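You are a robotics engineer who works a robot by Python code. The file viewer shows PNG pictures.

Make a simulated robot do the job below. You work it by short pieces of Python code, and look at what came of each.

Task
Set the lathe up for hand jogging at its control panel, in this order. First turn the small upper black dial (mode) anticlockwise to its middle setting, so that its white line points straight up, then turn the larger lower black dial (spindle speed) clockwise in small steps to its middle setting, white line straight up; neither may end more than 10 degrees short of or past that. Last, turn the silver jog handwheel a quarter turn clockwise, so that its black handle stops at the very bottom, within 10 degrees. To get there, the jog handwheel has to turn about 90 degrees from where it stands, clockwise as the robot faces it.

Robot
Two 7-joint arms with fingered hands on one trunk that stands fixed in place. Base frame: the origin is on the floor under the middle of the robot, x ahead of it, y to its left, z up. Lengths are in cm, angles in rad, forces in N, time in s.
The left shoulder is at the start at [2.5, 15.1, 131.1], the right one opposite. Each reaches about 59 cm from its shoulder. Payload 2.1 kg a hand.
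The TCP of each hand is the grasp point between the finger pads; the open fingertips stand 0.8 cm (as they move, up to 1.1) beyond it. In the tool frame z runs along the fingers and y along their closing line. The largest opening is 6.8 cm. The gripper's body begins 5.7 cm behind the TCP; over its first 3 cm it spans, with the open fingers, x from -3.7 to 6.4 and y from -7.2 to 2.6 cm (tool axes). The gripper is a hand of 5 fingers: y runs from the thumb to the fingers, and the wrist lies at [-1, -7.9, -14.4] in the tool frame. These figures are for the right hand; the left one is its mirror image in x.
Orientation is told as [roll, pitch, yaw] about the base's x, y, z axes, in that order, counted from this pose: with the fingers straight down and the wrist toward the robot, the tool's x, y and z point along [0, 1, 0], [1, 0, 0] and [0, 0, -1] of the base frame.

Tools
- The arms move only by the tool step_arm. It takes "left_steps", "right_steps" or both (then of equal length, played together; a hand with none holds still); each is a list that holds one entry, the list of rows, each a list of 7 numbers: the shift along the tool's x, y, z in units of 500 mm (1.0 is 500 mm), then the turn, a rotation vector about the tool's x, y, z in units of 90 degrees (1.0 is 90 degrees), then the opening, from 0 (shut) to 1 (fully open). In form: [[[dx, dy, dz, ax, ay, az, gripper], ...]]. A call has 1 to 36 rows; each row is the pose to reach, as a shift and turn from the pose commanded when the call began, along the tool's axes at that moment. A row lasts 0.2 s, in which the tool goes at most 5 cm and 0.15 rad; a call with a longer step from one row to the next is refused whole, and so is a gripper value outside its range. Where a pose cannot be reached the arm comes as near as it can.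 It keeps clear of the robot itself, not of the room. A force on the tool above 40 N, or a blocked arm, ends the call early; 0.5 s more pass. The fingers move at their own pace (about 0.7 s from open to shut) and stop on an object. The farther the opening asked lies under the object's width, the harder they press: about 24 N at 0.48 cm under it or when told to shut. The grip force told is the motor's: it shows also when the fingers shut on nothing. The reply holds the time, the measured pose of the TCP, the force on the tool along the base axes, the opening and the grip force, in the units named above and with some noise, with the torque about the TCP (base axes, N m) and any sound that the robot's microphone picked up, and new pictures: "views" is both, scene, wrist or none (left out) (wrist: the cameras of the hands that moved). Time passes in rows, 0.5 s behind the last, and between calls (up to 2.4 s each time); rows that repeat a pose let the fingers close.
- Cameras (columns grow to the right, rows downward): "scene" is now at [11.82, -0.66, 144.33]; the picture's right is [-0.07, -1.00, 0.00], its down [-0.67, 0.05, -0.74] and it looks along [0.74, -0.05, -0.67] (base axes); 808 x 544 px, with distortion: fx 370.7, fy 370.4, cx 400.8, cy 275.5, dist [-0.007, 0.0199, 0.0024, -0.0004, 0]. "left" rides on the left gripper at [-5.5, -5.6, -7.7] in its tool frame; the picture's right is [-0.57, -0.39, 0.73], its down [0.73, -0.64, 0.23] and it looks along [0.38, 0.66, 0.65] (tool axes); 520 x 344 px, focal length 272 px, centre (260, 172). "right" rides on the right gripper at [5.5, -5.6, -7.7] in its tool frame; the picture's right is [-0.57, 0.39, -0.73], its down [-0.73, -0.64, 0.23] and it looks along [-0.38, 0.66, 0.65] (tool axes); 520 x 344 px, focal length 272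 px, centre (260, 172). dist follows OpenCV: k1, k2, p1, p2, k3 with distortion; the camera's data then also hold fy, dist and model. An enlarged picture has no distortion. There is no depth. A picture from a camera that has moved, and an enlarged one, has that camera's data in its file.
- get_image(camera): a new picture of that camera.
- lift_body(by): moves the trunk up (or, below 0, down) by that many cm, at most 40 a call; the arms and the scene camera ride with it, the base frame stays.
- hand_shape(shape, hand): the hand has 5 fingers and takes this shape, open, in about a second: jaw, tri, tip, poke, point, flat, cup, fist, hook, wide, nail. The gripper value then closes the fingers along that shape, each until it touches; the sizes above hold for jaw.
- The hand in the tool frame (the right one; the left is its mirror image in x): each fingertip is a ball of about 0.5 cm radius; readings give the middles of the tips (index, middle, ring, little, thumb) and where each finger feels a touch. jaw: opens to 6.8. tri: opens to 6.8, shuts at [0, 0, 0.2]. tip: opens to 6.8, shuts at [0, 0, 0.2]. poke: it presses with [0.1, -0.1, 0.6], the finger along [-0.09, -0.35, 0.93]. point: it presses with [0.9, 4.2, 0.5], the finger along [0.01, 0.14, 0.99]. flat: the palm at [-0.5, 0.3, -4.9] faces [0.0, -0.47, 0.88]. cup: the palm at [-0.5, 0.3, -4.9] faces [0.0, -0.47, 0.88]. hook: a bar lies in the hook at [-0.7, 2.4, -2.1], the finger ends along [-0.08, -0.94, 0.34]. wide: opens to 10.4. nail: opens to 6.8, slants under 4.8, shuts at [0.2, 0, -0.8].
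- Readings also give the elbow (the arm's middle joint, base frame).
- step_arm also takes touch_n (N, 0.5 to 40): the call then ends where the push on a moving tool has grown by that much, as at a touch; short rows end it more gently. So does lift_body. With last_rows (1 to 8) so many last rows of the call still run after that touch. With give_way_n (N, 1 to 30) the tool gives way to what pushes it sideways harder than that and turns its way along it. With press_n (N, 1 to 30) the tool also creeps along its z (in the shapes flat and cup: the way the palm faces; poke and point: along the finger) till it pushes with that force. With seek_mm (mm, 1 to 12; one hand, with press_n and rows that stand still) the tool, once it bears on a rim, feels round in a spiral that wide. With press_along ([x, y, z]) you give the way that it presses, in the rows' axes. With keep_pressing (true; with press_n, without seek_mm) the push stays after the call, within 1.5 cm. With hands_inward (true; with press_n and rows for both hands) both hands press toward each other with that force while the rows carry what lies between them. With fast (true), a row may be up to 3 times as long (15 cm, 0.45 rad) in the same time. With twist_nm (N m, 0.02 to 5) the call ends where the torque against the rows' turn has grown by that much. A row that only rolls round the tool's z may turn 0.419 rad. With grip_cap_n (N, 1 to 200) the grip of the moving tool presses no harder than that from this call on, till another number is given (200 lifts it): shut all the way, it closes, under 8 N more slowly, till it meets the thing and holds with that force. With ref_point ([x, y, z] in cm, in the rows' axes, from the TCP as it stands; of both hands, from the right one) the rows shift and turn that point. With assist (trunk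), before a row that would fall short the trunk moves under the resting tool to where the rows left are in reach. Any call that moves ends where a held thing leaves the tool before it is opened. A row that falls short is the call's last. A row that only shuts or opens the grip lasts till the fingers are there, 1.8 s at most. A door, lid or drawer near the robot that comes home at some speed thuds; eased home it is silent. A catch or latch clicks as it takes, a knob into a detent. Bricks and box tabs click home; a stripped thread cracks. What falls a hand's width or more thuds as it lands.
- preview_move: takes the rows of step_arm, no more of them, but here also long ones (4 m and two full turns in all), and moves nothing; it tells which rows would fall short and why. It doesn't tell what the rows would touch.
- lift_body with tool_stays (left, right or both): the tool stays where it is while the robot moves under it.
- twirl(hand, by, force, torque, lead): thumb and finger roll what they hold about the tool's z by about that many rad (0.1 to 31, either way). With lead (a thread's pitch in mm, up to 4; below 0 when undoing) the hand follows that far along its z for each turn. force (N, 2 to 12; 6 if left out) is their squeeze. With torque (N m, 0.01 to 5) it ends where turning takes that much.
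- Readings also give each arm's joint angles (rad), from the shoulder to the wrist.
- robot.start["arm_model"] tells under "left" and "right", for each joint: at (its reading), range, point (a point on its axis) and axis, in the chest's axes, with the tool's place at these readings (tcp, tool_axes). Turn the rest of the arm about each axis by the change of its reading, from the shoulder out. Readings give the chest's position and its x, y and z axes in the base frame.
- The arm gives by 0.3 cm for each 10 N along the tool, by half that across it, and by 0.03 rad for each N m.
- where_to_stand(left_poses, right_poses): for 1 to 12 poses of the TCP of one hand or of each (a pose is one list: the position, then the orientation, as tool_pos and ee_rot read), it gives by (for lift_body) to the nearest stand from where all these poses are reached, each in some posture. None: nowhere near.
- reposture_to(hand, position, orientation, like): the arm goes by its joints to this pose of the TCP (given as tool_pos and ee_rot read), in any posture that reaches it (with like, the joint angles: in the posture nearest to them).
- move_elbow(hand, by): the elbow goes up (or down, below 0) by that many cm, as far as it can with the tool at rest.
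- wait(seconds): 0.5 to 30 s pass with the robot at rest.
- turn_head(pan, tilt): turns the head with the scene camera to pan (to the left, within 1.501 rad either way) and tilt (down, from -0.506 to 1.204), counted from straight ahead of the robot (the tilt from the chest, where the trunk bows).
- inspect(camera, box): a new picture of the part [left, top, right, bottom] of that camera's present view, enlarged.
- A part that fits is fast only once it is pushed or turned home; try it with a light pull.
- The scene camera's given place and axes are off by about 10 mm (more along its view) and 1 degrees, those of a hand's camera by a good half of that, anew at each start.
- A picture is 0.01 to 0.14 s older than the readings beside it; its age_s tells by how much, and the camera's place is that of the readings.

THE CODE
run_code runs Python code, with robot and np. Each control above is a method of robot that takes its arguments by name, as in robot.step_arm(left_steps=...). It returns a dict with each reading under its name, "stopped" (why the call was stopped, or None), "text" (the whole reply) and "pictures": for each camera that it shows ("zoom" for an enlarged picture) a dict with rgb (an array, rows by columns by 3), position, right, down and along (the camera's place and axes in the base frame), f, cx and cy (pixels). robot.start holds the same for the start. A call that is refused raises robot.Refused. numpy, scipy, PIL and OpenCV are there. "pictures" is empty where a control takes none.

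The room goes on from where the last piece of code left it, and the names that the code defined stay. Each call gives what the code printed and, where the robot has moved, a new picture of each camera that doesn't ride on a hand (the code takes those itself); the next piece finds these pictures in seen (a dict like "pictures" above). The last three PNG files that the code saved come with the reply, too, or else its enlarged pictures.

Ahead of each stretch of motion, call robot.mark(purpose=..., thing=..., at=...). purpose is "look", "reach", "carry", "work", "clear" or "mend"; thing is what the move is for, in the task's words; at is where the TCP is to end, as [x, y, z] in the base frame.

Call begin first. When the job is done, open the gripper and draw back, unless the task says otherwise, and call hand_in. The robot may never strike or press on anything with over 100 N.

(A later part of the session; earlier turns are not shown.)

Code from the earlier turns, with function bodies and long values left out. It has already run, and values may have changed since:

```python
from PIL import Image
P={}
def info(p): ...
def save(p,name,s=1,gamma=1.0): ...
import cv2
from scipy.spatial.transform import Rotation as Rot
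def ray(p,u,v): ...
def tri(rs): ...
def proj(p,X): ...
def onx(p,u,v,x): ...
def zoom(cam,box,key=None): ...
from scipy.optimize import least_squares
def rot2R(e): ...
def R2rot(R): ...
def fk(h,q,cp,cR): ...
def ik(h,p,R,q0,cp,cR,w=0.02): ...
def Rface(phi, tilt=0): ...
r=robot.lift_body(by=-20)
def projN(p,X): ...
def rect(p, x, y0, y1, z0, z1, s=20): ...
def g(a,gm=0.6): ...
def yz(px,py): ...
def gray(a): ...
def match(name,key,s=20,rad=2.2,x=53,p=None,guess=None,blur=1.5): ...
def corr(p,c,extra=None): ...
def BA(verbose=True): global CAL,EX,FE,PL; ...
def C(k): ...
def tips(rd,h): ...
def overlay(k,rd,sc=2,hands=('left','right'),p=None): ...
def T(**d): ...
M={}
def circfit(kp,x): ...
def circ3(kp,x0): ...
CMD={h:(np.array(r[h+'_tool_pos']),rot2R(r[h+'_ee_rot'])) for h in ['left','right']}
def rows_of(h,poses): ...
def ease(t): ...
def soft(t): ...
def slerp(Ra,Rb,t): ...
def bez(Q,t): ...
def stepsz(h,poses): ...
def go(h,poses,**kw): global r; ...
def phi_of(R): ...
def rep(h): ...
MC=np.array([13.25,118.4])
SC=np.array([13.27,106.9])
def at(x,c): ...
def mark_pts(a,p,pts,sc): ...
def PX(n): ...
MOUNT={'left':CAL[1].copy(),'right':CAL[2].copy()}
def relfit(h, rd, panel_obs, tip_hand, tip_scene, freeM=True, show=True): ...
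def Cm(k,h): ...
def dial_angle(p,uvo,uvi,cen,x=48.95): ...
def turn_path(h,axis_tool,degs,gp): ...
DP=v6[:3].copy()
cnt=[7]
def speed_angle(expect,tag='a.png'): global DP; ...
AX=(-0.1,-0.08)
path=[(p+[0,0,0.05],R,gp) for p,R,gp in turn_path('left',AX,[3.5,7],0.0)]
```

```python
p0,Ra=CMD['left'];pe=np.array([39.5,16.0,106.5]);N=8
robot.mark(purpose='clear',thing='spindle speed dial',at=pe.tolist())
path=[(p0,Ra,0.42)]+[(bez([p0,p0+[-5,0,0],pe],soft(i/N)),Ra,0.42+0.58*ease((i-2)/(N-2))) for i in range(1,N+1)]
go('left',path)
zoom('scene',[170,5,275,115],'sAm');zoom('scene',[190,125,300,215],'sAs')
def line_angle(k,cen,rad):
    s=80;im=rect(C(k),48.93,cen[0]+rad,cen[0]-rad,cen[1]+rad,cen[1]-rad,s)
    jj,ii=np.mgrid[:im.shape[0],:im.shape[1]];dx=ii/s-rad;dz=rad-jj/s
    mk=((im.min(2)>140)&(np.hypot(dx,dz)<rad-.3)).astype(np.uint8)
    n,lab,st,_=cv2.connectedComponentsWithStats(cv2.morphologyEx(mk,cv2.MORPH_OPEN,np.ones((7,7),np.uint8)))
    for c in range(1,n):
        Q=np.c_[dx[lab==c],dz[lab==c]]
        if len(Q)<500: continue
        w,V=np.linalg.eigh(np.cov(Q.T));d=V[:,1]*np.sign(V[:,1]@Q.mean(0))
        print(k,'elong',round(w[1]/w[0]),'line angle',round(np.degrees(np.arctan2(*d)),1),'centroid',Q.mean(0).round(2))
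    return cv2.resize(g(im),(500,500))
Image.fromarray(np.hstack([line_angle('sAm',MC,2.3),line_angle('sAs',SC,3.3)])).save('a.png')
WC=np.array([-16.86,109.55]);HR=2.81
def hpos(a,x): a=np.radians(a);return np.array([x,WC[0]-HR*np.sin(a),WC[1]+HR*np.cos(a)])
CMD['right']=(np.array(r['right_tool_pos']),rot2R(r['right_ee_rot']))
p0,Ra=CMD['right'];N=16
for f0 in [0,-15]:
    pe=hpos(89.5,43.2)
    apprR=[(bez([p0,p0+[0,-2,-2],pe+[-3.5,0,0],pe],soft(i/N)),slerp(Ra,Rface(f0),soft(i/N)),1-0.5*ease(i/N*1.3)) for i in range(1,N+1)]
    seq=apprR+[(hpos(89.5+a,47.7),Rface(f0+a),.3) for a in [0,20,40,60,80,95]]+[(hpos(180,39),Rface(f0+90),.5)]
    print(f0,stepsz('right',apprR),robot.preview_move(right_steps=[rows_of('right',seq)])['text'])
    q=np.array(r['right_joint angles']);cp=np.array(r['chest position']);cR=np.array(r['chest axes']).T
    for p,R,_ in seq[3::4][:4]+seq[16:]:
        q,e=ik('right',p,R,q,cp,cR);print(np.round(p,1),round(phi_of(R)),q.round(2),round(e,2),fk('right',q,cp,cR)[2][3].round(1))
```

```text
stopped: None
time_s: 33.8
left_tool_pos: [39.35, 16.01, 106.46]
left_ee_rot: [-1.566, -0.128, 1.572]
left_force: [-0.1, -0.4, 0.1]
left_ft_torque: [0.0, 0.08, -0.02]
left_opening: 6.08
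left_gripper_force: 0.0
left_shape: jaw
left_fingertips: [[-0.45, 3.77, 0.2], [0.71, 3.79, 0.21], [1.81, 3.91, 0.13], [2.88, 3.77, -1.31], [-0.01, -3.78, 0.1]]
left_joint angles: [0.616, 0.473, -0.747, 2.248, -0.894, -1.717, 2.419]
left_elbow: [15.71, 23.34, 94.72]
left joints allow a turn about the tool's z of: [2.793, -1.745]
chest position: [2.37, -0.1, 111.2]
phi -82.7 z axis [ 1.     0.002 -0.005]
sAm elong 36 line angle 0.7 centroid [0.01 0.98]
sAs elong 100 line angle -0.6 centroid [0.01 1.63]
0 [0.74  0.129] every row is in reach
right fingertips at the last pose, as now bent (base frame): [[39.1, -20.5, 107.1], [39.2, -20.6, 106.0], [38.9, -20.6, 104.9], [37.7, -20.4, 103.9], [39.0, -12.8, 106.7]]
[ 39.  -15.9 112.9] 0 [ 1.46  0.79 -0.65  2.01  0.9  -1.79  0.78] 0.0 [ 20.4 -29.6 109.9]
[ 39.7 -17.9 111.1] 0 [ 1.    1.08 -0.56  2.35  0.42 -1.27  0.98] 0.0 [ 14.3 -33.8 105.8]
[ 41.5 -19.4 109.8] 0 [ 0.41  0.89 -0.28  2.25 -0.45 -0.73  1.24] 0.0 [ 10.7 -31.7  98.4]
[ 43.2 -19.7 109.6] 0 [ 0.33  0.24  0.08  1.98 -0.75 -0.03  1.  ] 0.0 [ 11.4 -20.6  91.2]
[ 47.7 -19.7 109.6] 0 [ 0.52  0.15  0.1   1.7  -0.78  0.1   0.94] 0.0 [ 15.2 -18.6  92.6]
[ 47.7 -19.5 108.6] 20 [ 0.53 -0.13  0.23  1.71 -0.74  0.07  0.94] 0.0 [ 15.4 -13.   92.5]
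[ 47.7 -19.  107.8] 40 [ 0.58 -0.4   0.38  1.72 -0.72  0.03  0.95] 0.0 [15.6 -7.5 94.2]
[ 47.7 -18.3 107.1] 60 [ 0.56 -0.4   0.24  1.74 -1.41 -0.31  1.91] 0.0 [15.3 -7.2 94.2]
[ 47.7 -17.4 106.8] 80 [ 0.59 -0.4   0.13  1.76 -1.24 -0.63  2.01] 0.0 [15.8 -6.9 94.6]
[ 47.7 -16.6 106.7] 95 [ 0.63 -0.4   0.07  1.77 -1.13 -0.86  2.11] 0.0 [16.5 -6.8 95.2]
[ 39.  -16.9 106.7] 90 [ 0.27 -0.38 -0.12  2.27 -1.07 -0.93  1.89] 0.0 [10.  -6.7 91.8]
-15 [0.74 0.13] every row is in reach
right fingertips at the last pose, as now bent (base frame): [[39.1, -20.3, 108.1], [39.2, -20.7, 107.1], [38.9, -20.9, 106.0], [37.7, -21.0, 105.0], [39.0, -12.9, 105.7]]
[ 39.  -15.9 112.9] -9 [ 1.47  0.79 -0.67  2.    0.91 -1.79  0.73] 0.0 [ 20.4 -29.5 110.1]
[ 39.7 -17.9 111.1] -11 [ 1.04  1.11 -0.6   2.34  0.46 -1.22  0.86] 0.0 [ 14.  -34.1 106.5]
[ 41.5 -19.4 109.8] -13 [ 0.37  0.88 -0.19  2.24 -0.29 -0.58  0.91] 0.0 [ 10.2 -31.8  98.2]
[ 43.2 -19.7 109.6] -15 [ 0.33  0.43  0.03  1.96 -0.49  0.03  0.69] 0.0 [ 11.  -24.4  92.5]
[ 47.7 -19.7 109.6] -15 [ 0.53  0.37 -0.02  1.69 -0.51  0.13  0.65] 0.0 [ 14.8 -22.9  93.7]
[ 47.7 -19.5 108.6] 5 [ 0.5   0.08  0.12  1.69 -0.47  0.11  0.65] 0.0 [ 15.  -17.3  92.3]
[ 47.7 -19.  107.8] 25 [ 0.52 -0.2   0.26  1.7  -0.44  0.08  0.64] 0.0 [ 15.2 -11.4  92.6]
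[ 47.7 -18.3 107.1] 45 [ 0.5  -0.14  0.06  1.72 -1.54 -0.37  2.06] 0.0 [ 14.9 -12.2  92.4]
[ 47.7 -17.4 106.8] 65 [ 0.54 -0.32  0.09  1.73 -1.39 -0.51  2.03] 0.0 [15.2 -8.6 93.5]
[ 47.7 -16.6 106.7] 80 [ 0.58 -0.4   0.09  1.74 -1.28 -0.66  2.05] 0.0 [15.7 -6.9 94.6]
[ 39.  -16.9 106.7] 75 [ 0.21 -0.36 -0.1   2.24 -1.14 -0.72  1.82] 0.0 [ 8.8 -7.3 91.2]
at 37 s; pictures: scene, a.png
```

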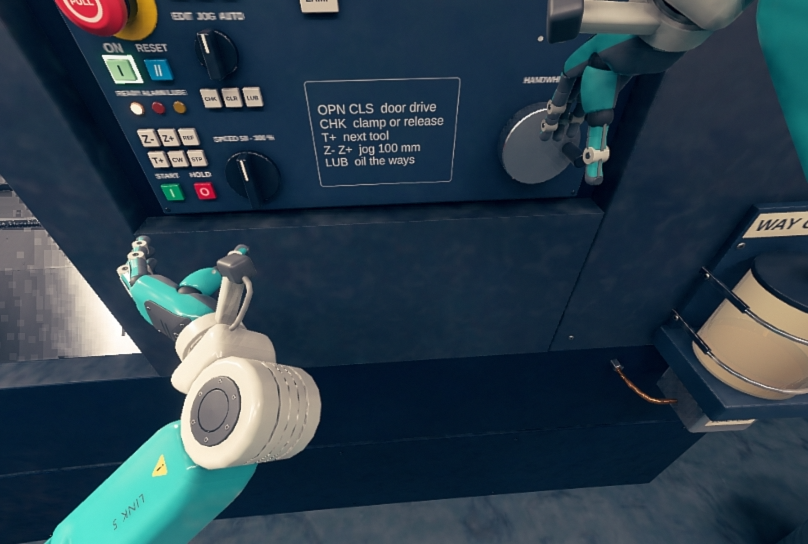

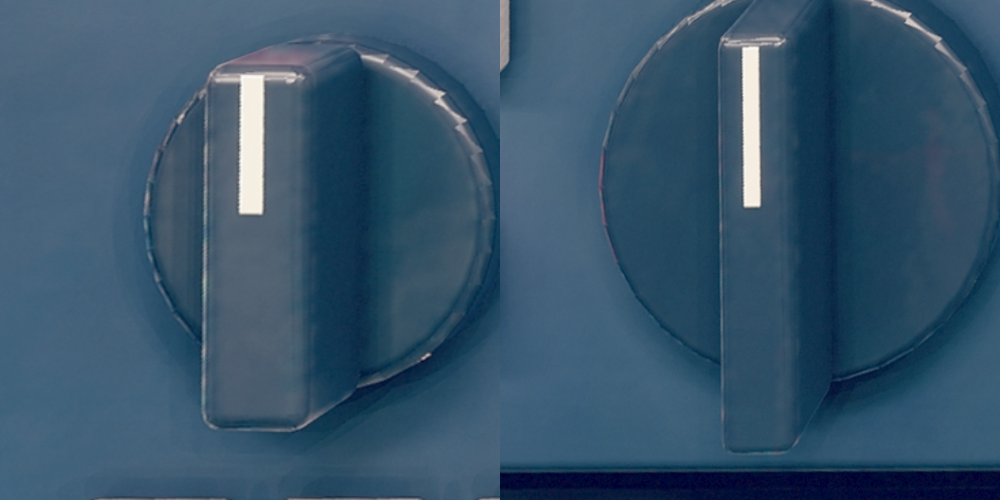

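```python
for f0 in [15,30]:
    pe=hpos(89.5,43.2)
    apprR=[(bez([p0,p0+[0,-2,-2],pe+[-3.5,0,0],pe],soft(i/N)),slerp(Ra,Rface(f0),soft(i/N)),1-0.5*ease(i/N*1.3)) for i in range(1,N+1)]
    seq=apprR+[(hpos(89.5+a,47.7),Rface(f0+a),.3) for a in [0,20,40,60,80,95]]+[(hpos(180,39),Rface(f0+90),.5)]
    print(f0,stepsz('right',apprR),robot.preview_move(right_steps=[rows_of('right',seq)])['text'])
    q=np.array(r['right_joint angles'])
    for i,(p,R,_) in enumerate(seq):
        q,e=ik('right',p,R,q,cp,cR)
        if i%4==3 or i>15: print(np.round(p,1),round(phi_of(R)),q.round(2),round(e,2),fk('right',q,cp,cR)[2][3].round(1))
```

```text
15 [0.74 0.13] every row is in reach
right fingertips at the last pose, as now bent (base frame): [[39.1, -20.5, 106.1], [39.2, -20.3, 105.0], [38.9, -20.0, 104.0], [37.7, -19.6, 103.1], [39.0, -12.9, 107.7]]
[ 39.  -15.9 112.9] 9 [ 1.46  0.79 -0.64  2.01  0.9  -1.8   0.83] 0.0 [ 20.3 -29.6 109.8]
[ 39.7 -17.9 111.1] 11 [ 0.99  1.05 -0.54  2.35  0.4  -1.32  1.11] 0.0 [ 14.6 -33.5 105.3]
[ 41.5 -19.4 109.8] 13 [ 0.51  0.95 -0.44  2.27 -0.53 -0.93  1.55] 0.0 [ 11.5 -32.3  99.7]
[ 43.2 -19.7 109.6] 15 [ 0.46  0.72 -0.44  2.   -1.23 -0.78  2.  ] 0.0 [ 12.2 -28.8  96. ]
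[ 47.7 -19.7 109.6] 15 [ 0.64  0.62 -0.5   1.73 -1.33 -0.69  2.12] 0.0 [ 15.5 -26.8  96.6]
[ 47.7 -19.5 108.6] 35 [ 0.62  0.46 -0.45  1.74 -1.22 -0.83  2.16] 0.0 [ 15.9 -24.   95. ]
[ 47.7 -19.  107.8] 55 [ 0.61  0.3  -0.39  1.75 -1.12 -0.95  2.22] 0.0 [ 16.5 -20.8  94. ]
[ 47.7 -18.3 107.1] 75 [ 0.63  0.15 -0.33  1.76 -1.02 -1.08  2.27] 0.0 [ 17.1 -17.5  93.8]
[ 47.7 -17.4 106.8] 95 [ 0.67 -0.01 -0.25  1.78 -0.92 -1.2   2.34] 0.0 [ 17.9 -14.4  94.2]
[ 47.7 -16.6 106.7] 110 [ 0.71 -0.11 -0.18  1.79 -0.84 -1.3   2.39] 0.0 [ 18.5 -12.3  95. ]
[ 39.  -16.9 106.7] 105 [ 0.42 -0.07 -0.29  2.29 -0.91 -1.45  2.2 ] 0.0 [ 13.3 -13.   91.4]
30 [0.74  0.134] every row is in reach
right fingertips at the last pose, as now bent (base frame): [[39.1, -20.2, 105.2], [39.2, -19.7, 104.2], [38.9, -19.2, 103.2], [37.7, -18.5, 102.5], [39.0, -13.3, 108.7]]
[ 39.  -15.9 112.9] 17 [ 1.45  0.78 -0.63  2.01  0.9  -1.8   0.88] 0.0 [ 20.4 -29.6 109.7]
[ 39.7 -17.9 111.1] 21 [ 0.98  1.02 -0.52  2.35  0.39 -1.38  1.22] 0.0 [ 15.  -33.1 104.9]
[ 41.5 -19.4 109.8] 26 [ 0.56  0.9  -0.48  2.28 -0.51 -1.07  1.67] 0.0 [ 12.4 -31.5  99.2]
[ 43.2 -19.7 109.6] 30 [ 0.52  0.68 -0.51  2.02 -1.11 -0.97  2.07] 0.0 [ 13.2 -28.   95.9]
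[ 47.7 -19.7 109.6] 30 [ 0.68  0.58 -0.56  1.75 -1.17 -0.88  2.16] 0.0 [ 16.2 -26.1  96.6]
[ 47.7 -19.5 108.6] 50 [ 0.66  0.43 -0.49  1.76 -1.07 -1.01  2.23] 0.0 [ 16.8 -23.3  95.3]
[ 47.7 -19.  107.8] 70 [ 0.67  0.28 -0.42  1.77 -0.97 -1.13  2.3 ] 0.0 [ 17.4 -20.3  94.6]
[ 47.7 -18.3 107.1] 90 [ 0.69  0.14 -0.34  1.78 -0.87 -1.25  2.37] 0.0 [ 18.1 -17.3  94.6]
[ 47.7 -17.4 106.8] 110 [ 0.73 -0.01 -0.24  1.8  -0.76 -1.36  2.45] 0.0 [ 18.9 -14.4  95.1]
[ 47.7 -16.6 106.7] 125 [ 0.77 -0.1  -0.16  1.8  -0.68 -1.44  2.52] 0.0 [ 19.5 -12.5  95.9]
[ 39.  -16.9 106.7] 120 [ 0.51 -0.06 -0.27  2.31 -0.77 -1.64  2.34] 0.0 [ 15.  -13.2  92.3]
at 41 s; pictures: scene
```

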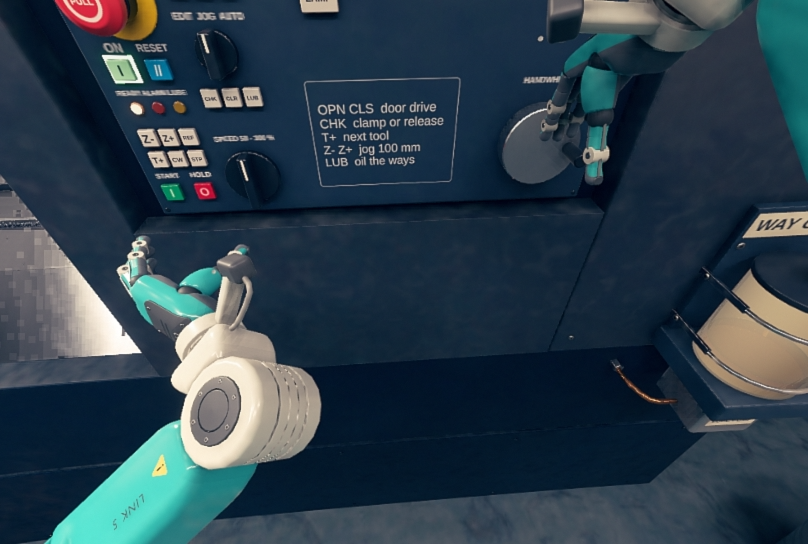

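```python
f0=20;DPR=np.array([0.1,0,-0.45])
pe=hpos(89.5,43.2)-DPR
apprR=[(bez([p0,p0+[0,-2,-2],pe+[-3.5,0,0],pe],soft(i/N)),slerp(Ra,Rface(f0),soft(i/N)),1-0.5*ease(i/N*1.3)) for i in range(1,N+1)]
robot.mark(purpose='reach',thing='jog handwheel handle',at=(hpos(89.5,47.6)-DPR).round(2).tolist())
go('right',apprR,views='wrist')
P['rB']=r['pictures']['right'];P['sB']=robot.get_image(camera='scene')['pictures']['scene']
zoom('right',[90,110,330,330],'rBf');zoom('scene',[470,60,650,220],'sBR')
Image.fromarray(overlay('rB',r,2,['right'],p=Cm('rB','right'))).save('a.png')
Image.fromarray(overlay('rBf',r,2.5,['right'],p=Cm('rBf','right'))).save('b.png')
Image.fromarray(overlay('sBR',r,1.5,['right'])).save('c.png')
```

```text
stopped: None
time_s: 44.9
right_tool_pos: [43.2, -19.56, 110.01]
right_ee_rot: [1.575, -1.222, -1.578]
right_force: [-0.6, -0.7, 0.3]
right_ft_torque: [0.01, -0.03, 0.0]
right_opening: 3.38
right_gripper_force: 0.1
right_shape: jaw
right_fingertips: [[0.42, 2.27, 0.34], [-0.68, 2.19, 0.35], [-1.81, 2.22, 0.0], [-2.89, 2.38, -0.84], [0.04, -2.14, 0.23]]
right_joint angles: [0.698, 0.93, -0.808, 2.047, -1.094, -1.112, 2.129]
right_elbow: [13.9, -31.57, 100.31]
right joints allow a turn about the tool's z of: [3.142, -1.745]
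chest position: [2.21, 0.05, 111.26]
phi 20.0 z axis [ 1.    -0.003  0.001]
at 46 s; pictures: scene, a.png, b.png, c.png
```

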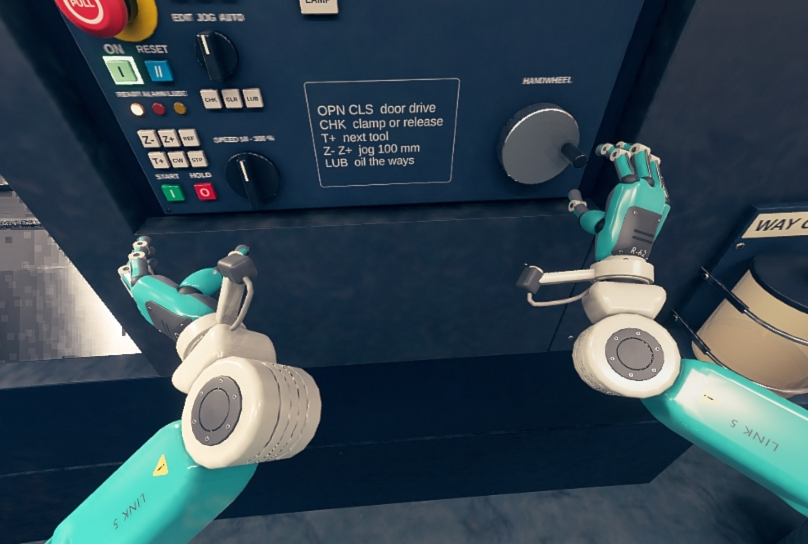

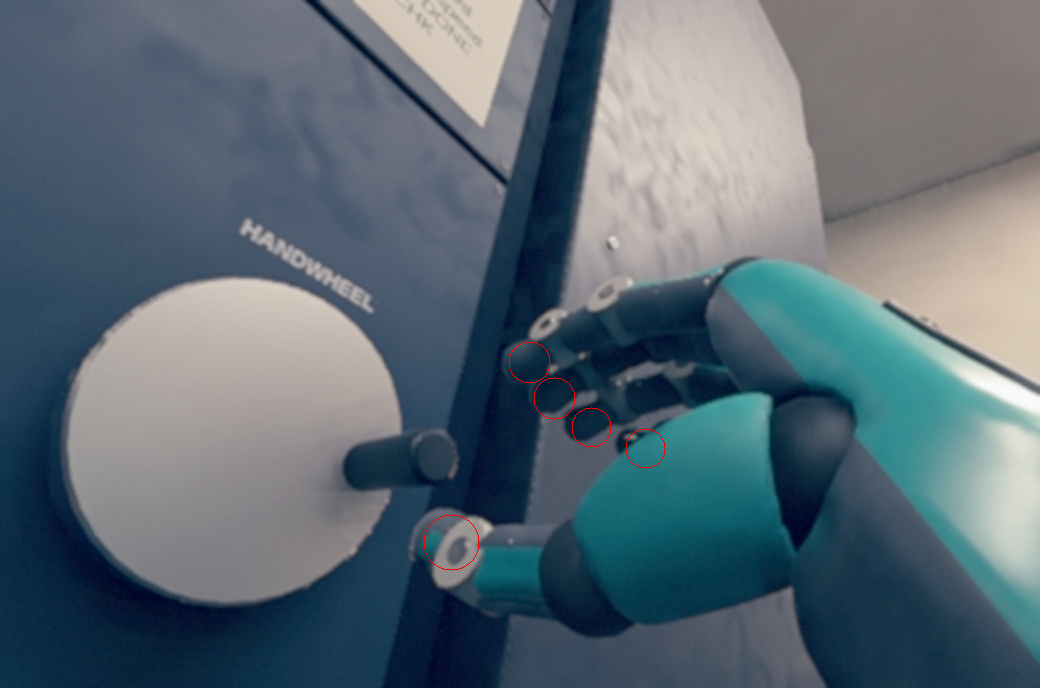

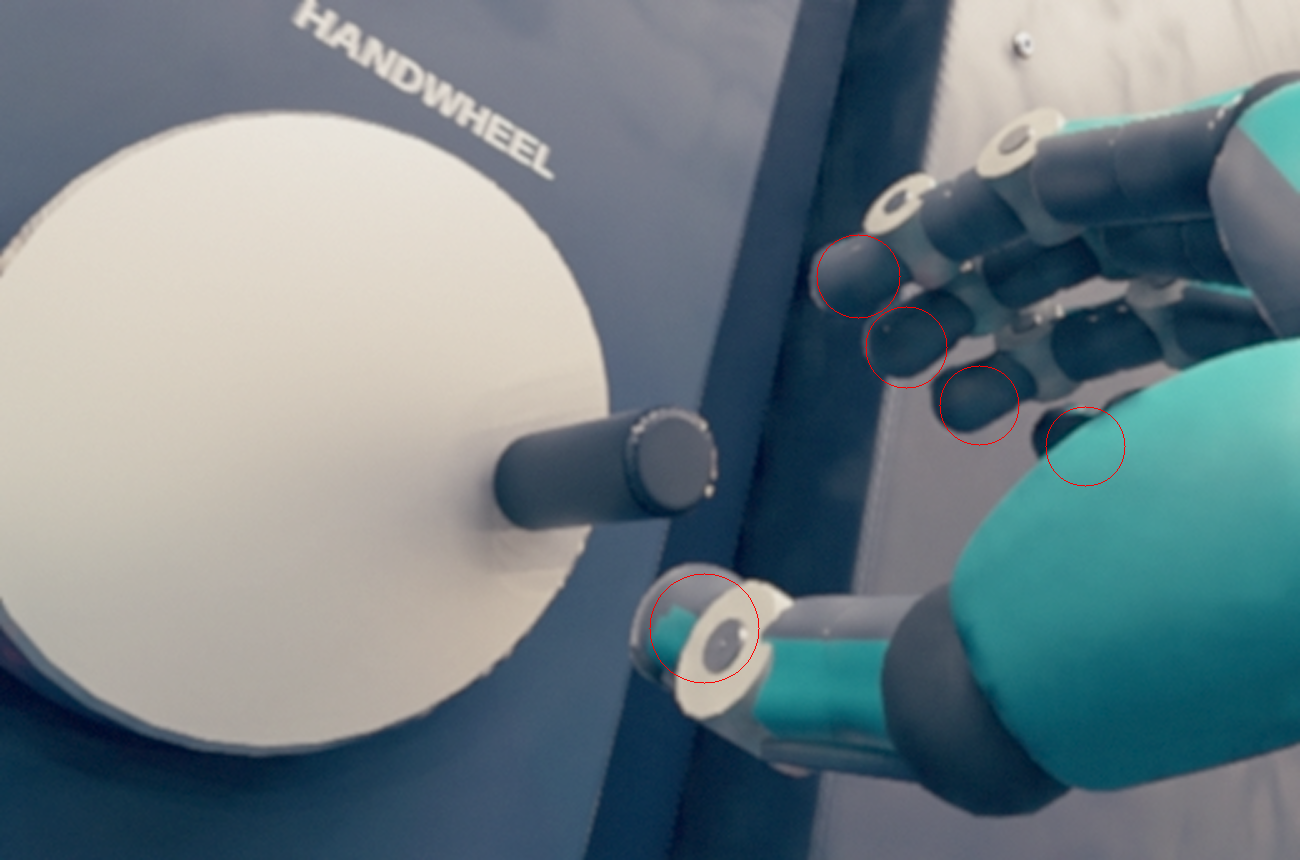

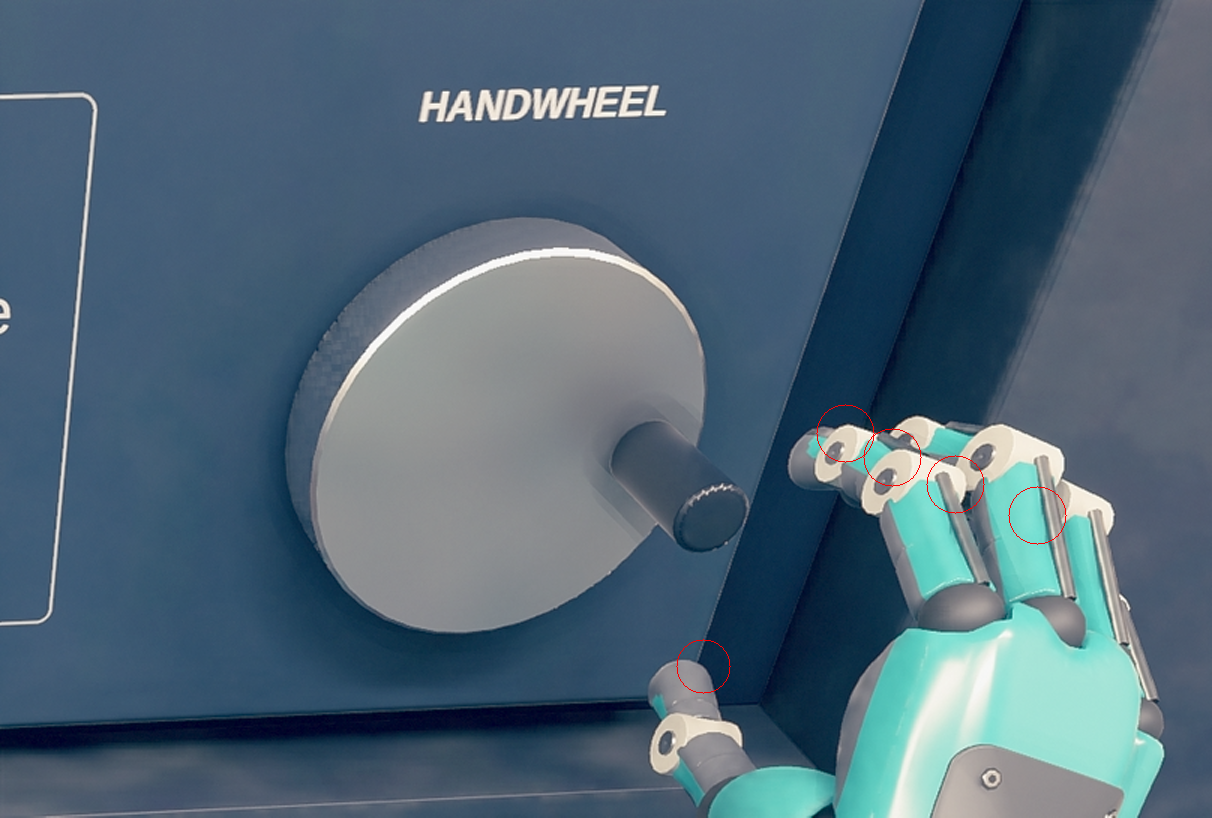

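```python
rimS=[('sBR',np.array(p)/1.5) for p in [(312,490),(325,420),(370,350),(440,290),(540,252),(620,258),(680,305),(705,375),(450,632),(380,615),(330,565),(530,618),(610,572)]]
rim0=[('s0R',p) for p in [(211,355),(245,270),(320,224),(400,210),(480,235),(513,290),(320,436),(240,412),(420,412)]]
print('wheel face',circ3(rimS+rim0,50))
print('handle end',T(s0R=(508,411),sBR=(712/1.5,517/1.5)))
print('label mid',onx(C('sBR'),543/1.5,103/1.5,51.6).round(2))
M['HWl']=onx(C('sBR'),420/1.5,122/1.5,51.6);M['HWr']=onx(C('sBR'),666/1.5,115/1.5,51.6)
def relfit2(h,rd,panel_obs,circ_obs,tip_hand,tip_scene,fm=1.0):
    pt=np.array(rd[h+'_tool_pos']);Rt=rot2R(rd[h+'_ee_rot']);ft=np.array(rd[h+'_fingertips']);m0=MOUNT[h]
    def cams(v,k):
        q=corr(P[k],v[6:]);D=Rot.from_rotvec(v[3:6]).as_matrix()
        q['position']=pt+v[:3]+D@(q['position']-pt)
        for a in ['right','down','along']: q[a]=D@q[a]
        return q
    def f(v):
        D=Rot.from_rotvec(v[3:6]).as_matrix();res=[]
        def err(q,X,uv,sg):
            d=(X-q['position'])@q['along'];return list((projN(q,X)-uv)*d/q['f']/sg)
        for k,X,uv in panel_obs: res+=err(cams(v,k),np.array(X),np.array(uv),.05)
        for k,uv in circ_obs: res.append((np.linalg.norm(onx(cams(v,k),*uv,WX)[1:]-WC)-WR)/.06)
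        for k,i,uv in tip_hand: res+=err(cams(v,k),pt+v[:3]+D@Rt@ft[i],np.array(uv),.07)
        for k,i,uv in tip_scene: res+=err(C(k),pt+v[:3]+D@Rt@ft[i],np.array(uv),.09)
        res+=list(v[:3]/.7)+list(v[3:6]/.012)+list((v[6:]-m0)/(np.array([.25,.25,.35,.006,.006,.006])*fm))
        return np.array(res)
    s=least_squares(f,np.r_[np.zeros(6),m0],x_scale='jac');sd=np.sqrt(np.diag(np.linalg.inv(s.jac.T@s.jac)))
    print('dp',s.x[:3].round(2),sd[:3].round(2),'dr deg',np.degrees(s.x[3:6]).round(2),'mount',s.x[6:].round(3));print('res',s.fun[:-12].round(1))
    return s.x,(lambda k:cams(s.x,k))
c,_=circ3(rimS+rim0,50);WX=c[0];WC=c[1:3];WR=c[3]
HE=T(s0R=(508,411),sBR=(712/1.5,517/1.5))[0]
po=[('rBf',HE,np.array((673,461))/2.5),('rBf',M['HWl'],np.array((294,24))/2.5),('rBf',M['HWr'],np.array((551,181))/2.5)]
co=[('rBf',np.array(p)/2.5) for p in [(290,113),(150,140),(450,153),(560,260),(606,380),(560,590),(430,710),(270,747),(100,706),(30,245)]]+[('rB',np.array((68,430))/2)]
th=[('rBf',i,np.array(uv)/2.5) for i,uv in {0:(851,276),1:(902,338),2:(970,396),4:(688,620)}.items()]
ts=[('sBR',i,np.array(uv)/1.5) for i,uv in {0:(817,458),4:(680,690)}.items()]
vB,cfB=relfit2('right',r,po,co,th,ts)
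print(HE,WC,np.hypot(*(HE[1:]-WC)),np.degrees(np.arctan2(-(HE[1]-WC[0]),HE[2]-WC[1])))
```

```text
wheel face (array([ 49.63, -16.91, 109.52,   3.96]), np.float64(0.09))
handle end (array([ 46.23268569, -19.67399609, 109.60911149]), [0.0, 0.0])
label mid [ 51.6  -16.84 115.54]
dp [ 0.28  0.19 -0.6 ] [0.08 0.07 0.05] dr deg [0.09 0.14 0.11] mount [ 0.131  0.099 -0.237 -0.001 -0.002 -0.001]
res [ 0.6 -1.3  1.1 -0.5  1.  -0.9  0.9  1.1  1.3  0.4  1.   0.5  0.  -0.9
 -0.3 -1.2 -0.7  0.  -0.6 -0.6  0.7  0.1  0.5  1.4 -0.7 -0.4  0.7 -0.5
 -0.4]
[ 46.23268569 -19.67399609 109.60911149] [-16.91 109.52] 2.7654321959930797 88.15341832607595
at 46 s; pictures: none, as the robot has not moved
```

```python
MOUNT['right']=vB[6:].copy();DPR=vB[:3].copy();WC=np.array([-16.87,109.54])
CMD['right']=((np.array(r['right_tool_pos'])+CMD['right'][0])/2,CMD['right'][1])
p0,Ra=CMD['right'];Rg=Rface(f0)
pg=np.array([47.7,HE[1],HE[2]])-DPR-Rg@np.array([-0.1,-0.1,0])
robot.mark(purpose='reach',thing='jog handwheel handle',at=pg.round(2).tolist())
N=8
path=[(bez([p0,[p0[0]+1,pg[1],pg[2]],[p0[0]+2,pg[1],pg[2]],pg],soft(i/N)),Rg,0.5-0.12*i/N) for i in range(1,N+1)]
go('right',path,touch_n=5)
if r['stopped'] is None:
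    go('right',[(pg,Rg,0.0)],grip_cap_n=12,views='wrist')
    P['rC']=r['pictures']['right'];zoom('scene',[470,60,650,220],'sCR')
    save(P['rC'],'a.png',2,.7);save(P['sCR'],'b.png',1.5,.7)
```

```text
stopped: None
time_s: 49.1
right_tool_pos: [47.27, -19.72, 110.42]
right_ee_rot: [1.571, -1.222, -1.572]
right_force: [0.4, -0.4, -0.2]
right_ft_torque: [-0.01, 0.02, 0.01]
right_opening: 2.68
right_gripper_force: 0.0
right_shape: jaw
right_fingertips: [[0.36, 1.86, 0.32], [-0.7, 1.73, 0.26], [-1.84, 1.75, 0.02], [-2.74, 1.92, -0.79], [0.08, -1.83, 0.19]]
right_joint angles: [0.815, 0.81, -0.808, 1.815, -1.112, -0.986, 2.176]
right_elbow: [16.02, -29.72, 100.42]
right joints allow a turn about the tool's z of: [5.061, -2.269]
chest position: [2.23, 0.05, 111.26]
phi 20.0 z axis [ 1.    -0.001  0.   ]
stopped: None
time_s: 51.3
right_tool_pos: [47.27, -19.59, 110.4]
right_ee_rot: [1.572, -1.221, -1.575]
right_force: [-0.3, 2.3, 0.5]
right_mean force: [-0.09, 0.69, 0.02]
right_ft_torque: [0.02, -0.03, 0.02]
right_opening: 0.37
right_gripper_force: 8.9
right_shape: jaw
right_fingertips: [[0.15, 0.24, 0.29], [-0.76, 0.4, 0.24], [-1.8, -0.25, 0.08], [-2.81, -0.07, -0.75], [-0.02, -1.33, 0.19]]
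right_touch: [[-0.02, -0.03, 0.3], [-0.69, 0.06, 0.19], -, -, [-0.05, -1.13, 0.22]]
right_joint angles: [0.815, 0.81, -0.808, 1.815, -1.112, -0.986, 2.175]
right_elbow: [16.02, -29.72, 100.42]
right joints allow a turn about the tool's z of: [5.061, -2.269]
chest position: [2.38, 0.06, 111.31]
phi 20.0 z axis [ 1.    -0.003  0.   ]
at 52 s; pictures: scene, a.png, b.png
```

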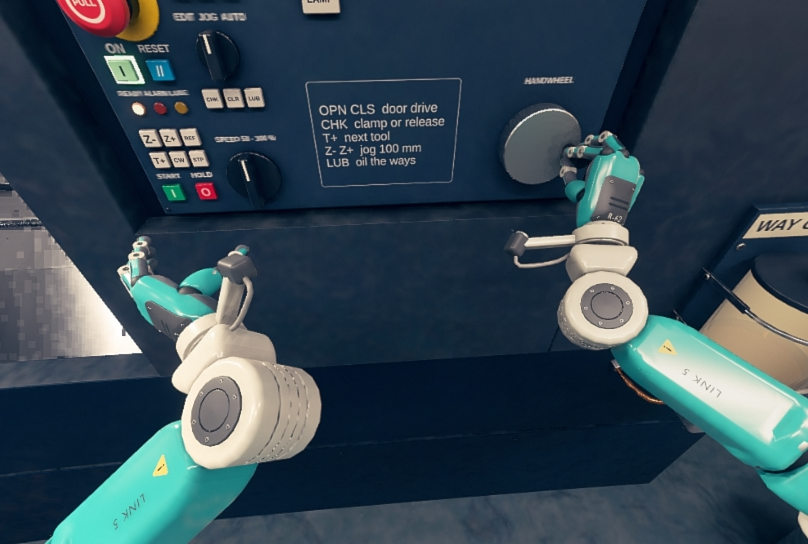

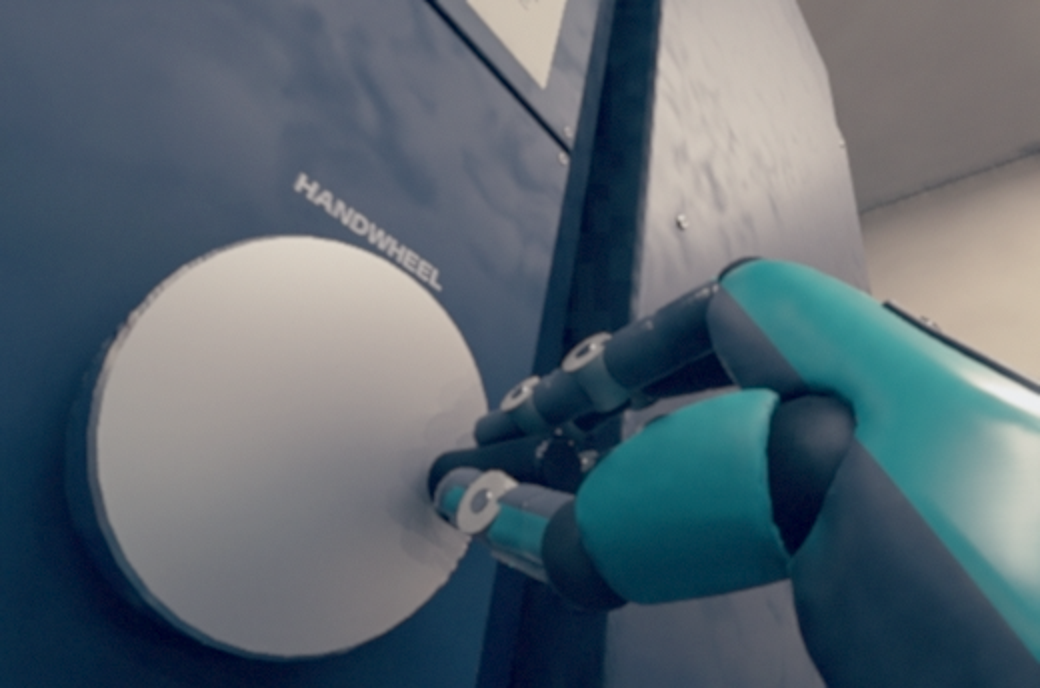

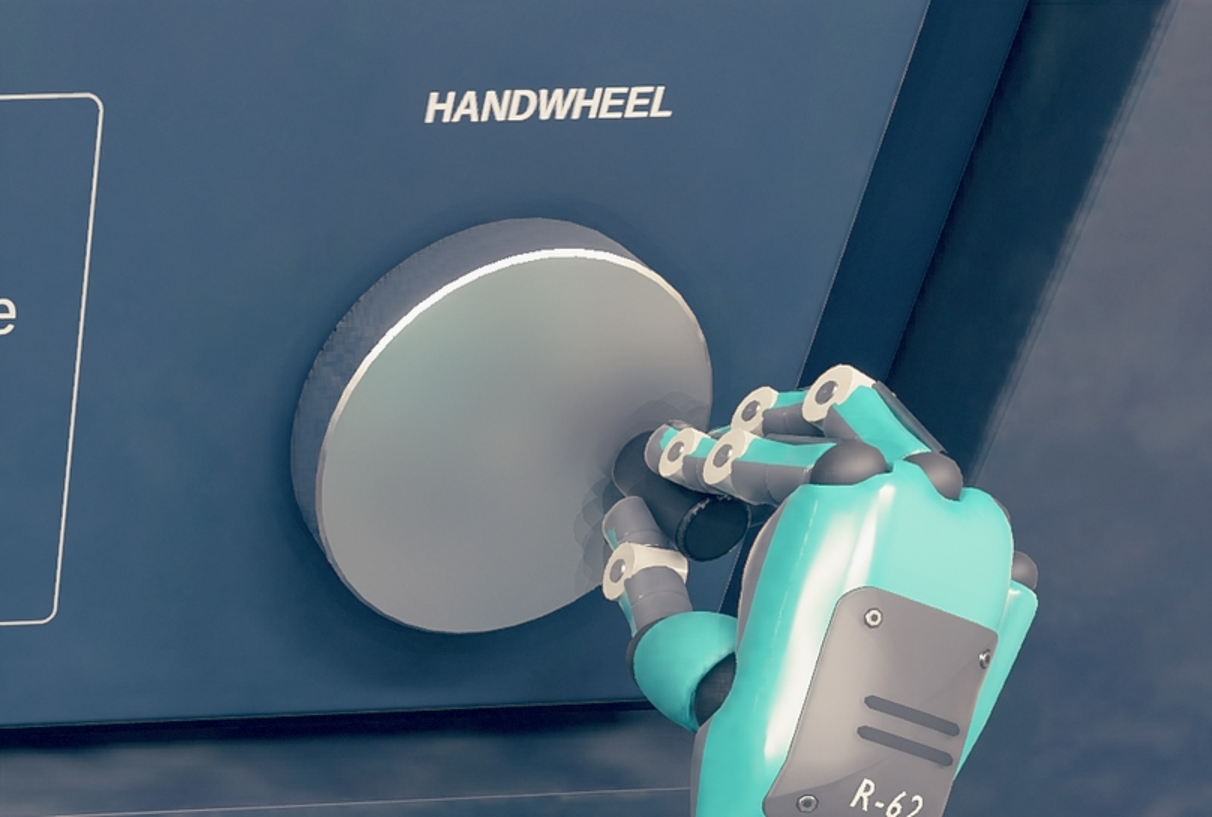

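```python
def handle_angle(k,uv,ref=None):
    p=C(k)
    m=match('HAND',k,x=51.6,p=p,guess=FE['HAND'],rad=0.8)
    off=onx(p,*m[0],51.6)[1:]-FE['HAND'] if m and m[1]>.8 else np.zeros(2)
    d=onx(p,*uv,46.25)[1:]-off*0.85-WC
    return round(float(np.degrees(np.arctan2(-d[0],d[1]))%360),1),round(float(np.hypot(*d)),2),off.round(2)
print(handle_angle('sBR',(712/1.5,517/1.5)));a0=handle_angle('sCR',(715/1.5,527/1.5));print(a0)
axis_told=np.array([CMD['right'][0][0],-16.95,110.03])
ax=CMD['right'][1].T@(axis_told-CMD['right'][0]);print(ax)
tot=180-a0[0];N=16
path=turn_path('right',ax[:2],[tot*soft(i/N) for i in range(1,N+1)],0.0);print(stepsz('right',path))
robot.mark(purpose='work',thing='jog handwheel',at=path[-1][0].round(2).tolist())
go('right',path,touch_n=15,views='wrist')
P['rD']=r['pictures']['right'];zoom('scene',[470,60,650,220],'sDR')
save(P['rD'],'a.png',2,.7);save(P['sDR'],'b.png',1.5,.7)
```

```text
(88.5, 2.83, array([ 0.01, -0.02]))
(92.2, 2.84, array([ 0.01, -0.02]))
[ 2.57423852 -1.25920623  0.        ]
[0.359 0.125]
stopped: None
time_s: 55.7
right_tool_pos: [47.23, -17.23, 107.62]
right_ee_rot: [1.578, 0.306, -1.571]
right_force: [0.2, -1.6, 12.5]
right_ft_torque: [0.01, -0.01, 0.02]
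right_opening: 0.02
right_gripper_force: 12.0
right_shape: jaw
right_fingertips: [[0.27, -0.6, 0.01], [-0.65, 0.52, 0.31], [-1.8, -0.25, 0.08], [-2.81, -0.07, -0.75], [0.14, -1.1, 0.18]]
right_touch: [[0.17, -0.6, 0.22], [-0.65, 0.22, 0.3], -, -, [-0.03, -0.95, 0.13]]
right_joint angles: [0.798, 0.201, -0.438, 1.852, -0.644, -1.531, 2.574]
right_elbow: [19.85, -18.38, 96.15]
right joints allow a turn about the tool's z of: [1.92, -4.189]
chest position: [2.21, 0.12, 111.12]
phi 107.5 z axis [ 1.    -0.002  0.007]
at 56 s; pictures: scene, a.png, b.png
```

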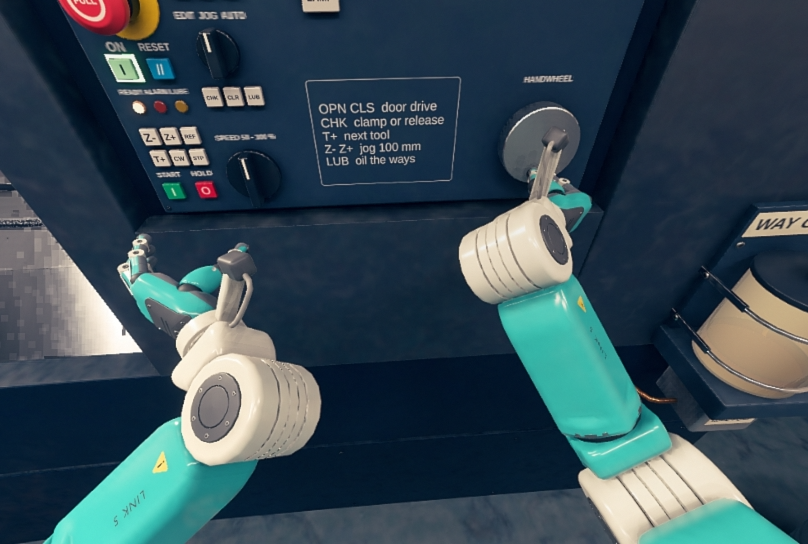

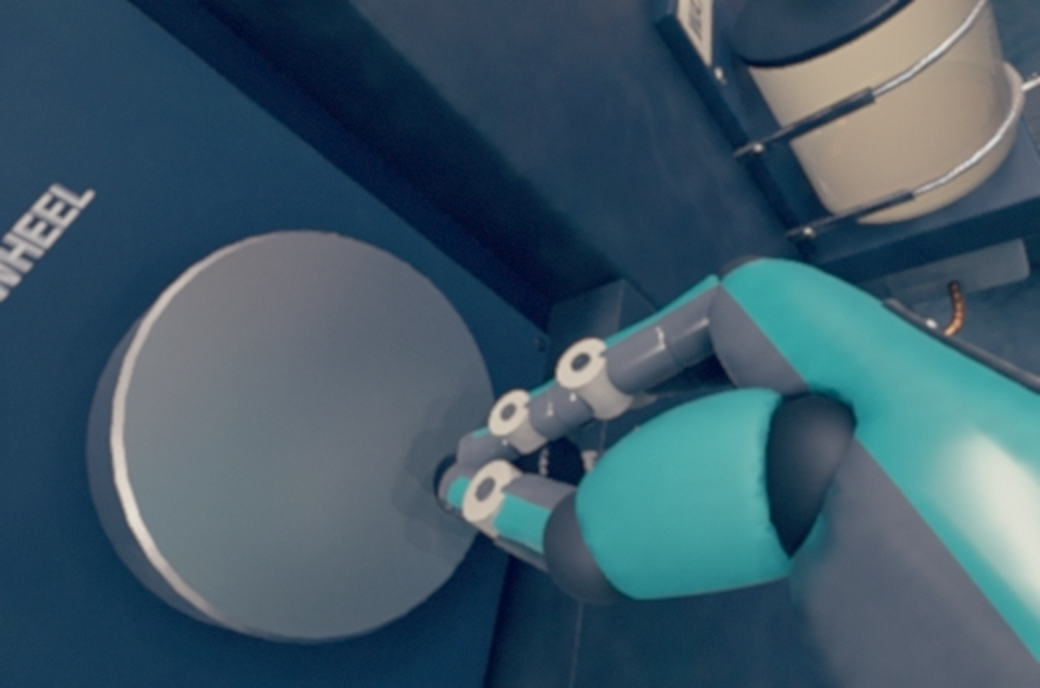

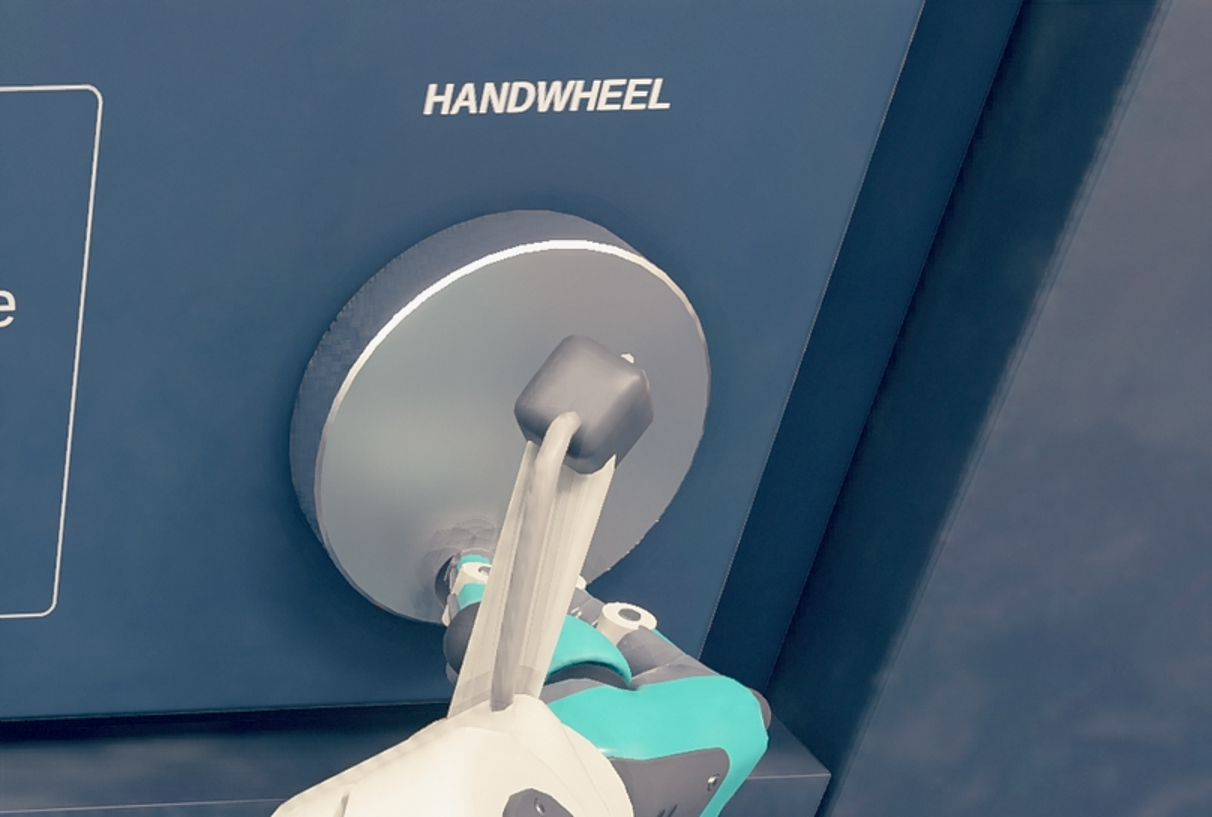

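```python
zoom('right',[190,170,340,290],'rDf');zoom('scene',[505,150,575,210],'sDh')
po=[('rD',M['HWr'],np.array((94,192))/2),('rD',M['screw'],np.array((541,344))/2)]
co=[('rD',np.array(p)/2) for p in [(320,232),(230,246),(150,320),(117,440),(145,545),(215,617),(310,637),(400,608),(490,390),(430,280)]]
WC_=WC.copy()
vD,cfD=relfit2('right',r,po,co,[],[],fm=0.15)
def draw_handle(p,a,sc,angs):
    for ang,col in angs:
        for x in [49.6,46.25]:
            c=hpos(ang,x);Q=np.array([c+[0,.62*np.cos(t),.62*np.sin(t)] for t in np.linspace(0,6.3,40)])
            cv2.polylines(a,[(projN(p,Q)*sc).astype(np.int32)],True,col,1)
    return a
angs=[(170,(0,0,255)),(180,(0,255,0)),(190,(255,0,0))]
a=cv2.resize(g(P['rDf']['rgb'],.5),None,fx=2,fy=2,interpolation=cv2.INTER_CUBIC);Image.fromarray(draw_handle(cfD('rDf'),a,2,angs)).save('a.png')
a=g(P['sDh']['rgb'],.6).copy();Image.fromarray(draw_handle(C('sDh'),a,1,angs)).save('b.png')
d=onx(cfD('rD'),565/2,458/2,46.25)[1:]-WC;print(np.degrees(np.arctan2(-d[0],d[1]))%360,np.hypot(*d))
```

```text
dp [ 0.3   0.29 -0.29] [0.07 0.06 0.06] dr deg [-0.03 -0.18  0.03] mount [ 0.131  0.1   -0.236 -0.001 -0.002 -0.001]
res [ 0.7 -0.9 -0.  -0.8  0.2  0.2 -0.7 -0.5  0.3  0.9 -0.2 -1.3 -0.   1.5]
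182.54465871577875 2.7310822691549625
at 59 s; pictures: a.png, b.png
```

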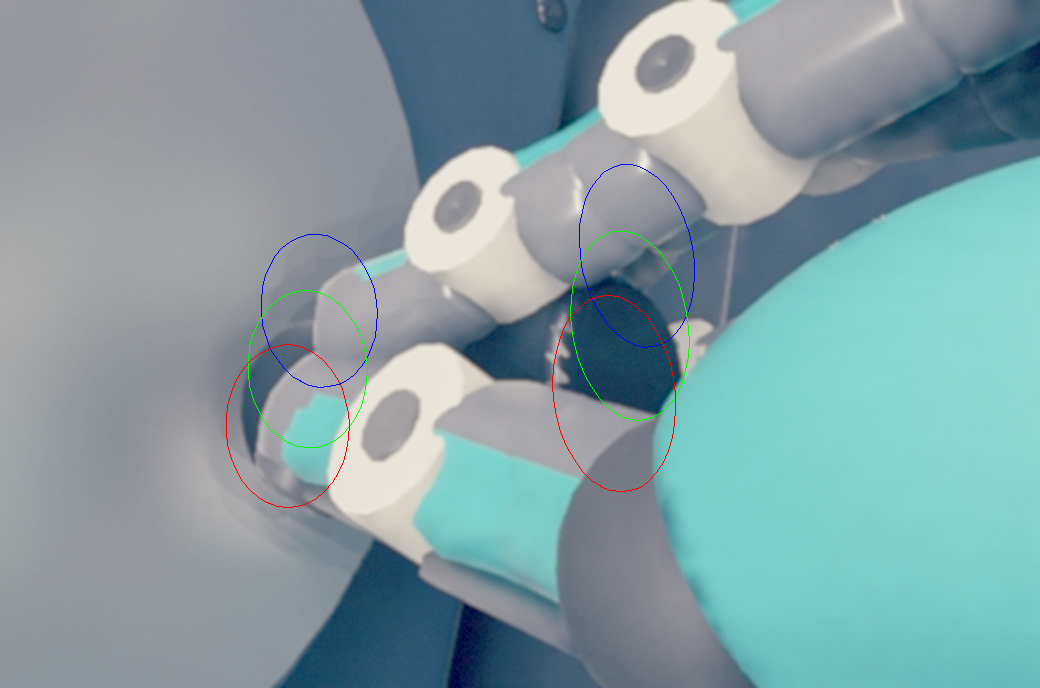

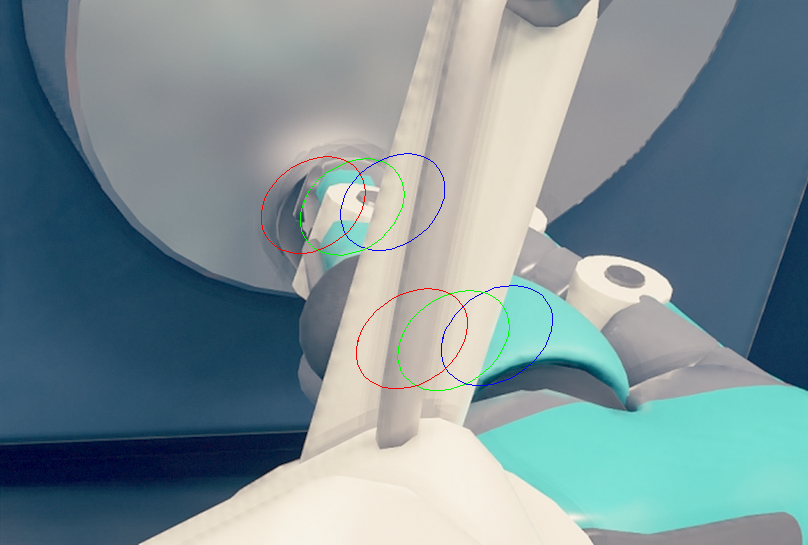

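```python
path=[(p+np.array([0,0,0.2*(i+1)/2]),R,gp) for i,(p,R,gp) in enumerate(turn_path('right',ax[:2],[-2.5,-5],0.0))]
robot.mark(purpose='work',thing='jog handwheel',at=path[-1][0].round(2).tolist())
go('right',path,views='wrist')
P['rE']=r['pictures']['right'];zoom('right',[190,170,340,290],'rEf');zoom('scene',[505,150,575,210],'sEh')
a=g(P['sEh']['rgb'],.6).copy();Image.fromarray(draw_handle(C('sEh'),a,1,angs)).save('b.png')
pE=Cm('rEf','right');pE['position']=pE['position']+vD[:3]
a=cv2.resize(g(P['rEf']['rgb'],.5),None,fx=2,fy=2,interpolation=cv2.INTER_CUBIC);Image.fromarray(draw_handle(pE,a,2,angs)).save('a.png')
```

```text
stopped: None
time_s: 59.6
right_tool_pos: [47.26, -17.4, 107.63]
right_ee_rot: [1.577, 0.222, -1.574]
right_force: [-0.5, -0.2, 6.0]
right_ft_torque: [0.01, 0.02, 0.01]
right_opening: 0.02
right_gripper_force: 11.6
right_shape: jaw
right_fingertips: [[0.27, -0.6, 0.01], [-0.84, 0.48, 0.32], [-1.8, -0.25, 0.08], [-2.81, -0.07, -0.75], [0.01, -1.12, 0.12]]
right_touch: [[0.1, -0.2, -0.99], [-0.71, 0.25, 0.3], -, -, [-0.11, -0.89, 0.16]]
right_joint angles: [0.799, 0.25, -0.483, 1.854, -0.658, -1.524, 2.562]
right_elbow: [19.68, -19.42, 96.26]
right joints allow a turn about the tool's z of: [2.094, -4.014]
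chest position: [2.26, 0.01, 111.18]
phi 102.7 z axis [ 1.    -0.005  0.006]
at 60 s; pictures: scene, b.png, a.png
```

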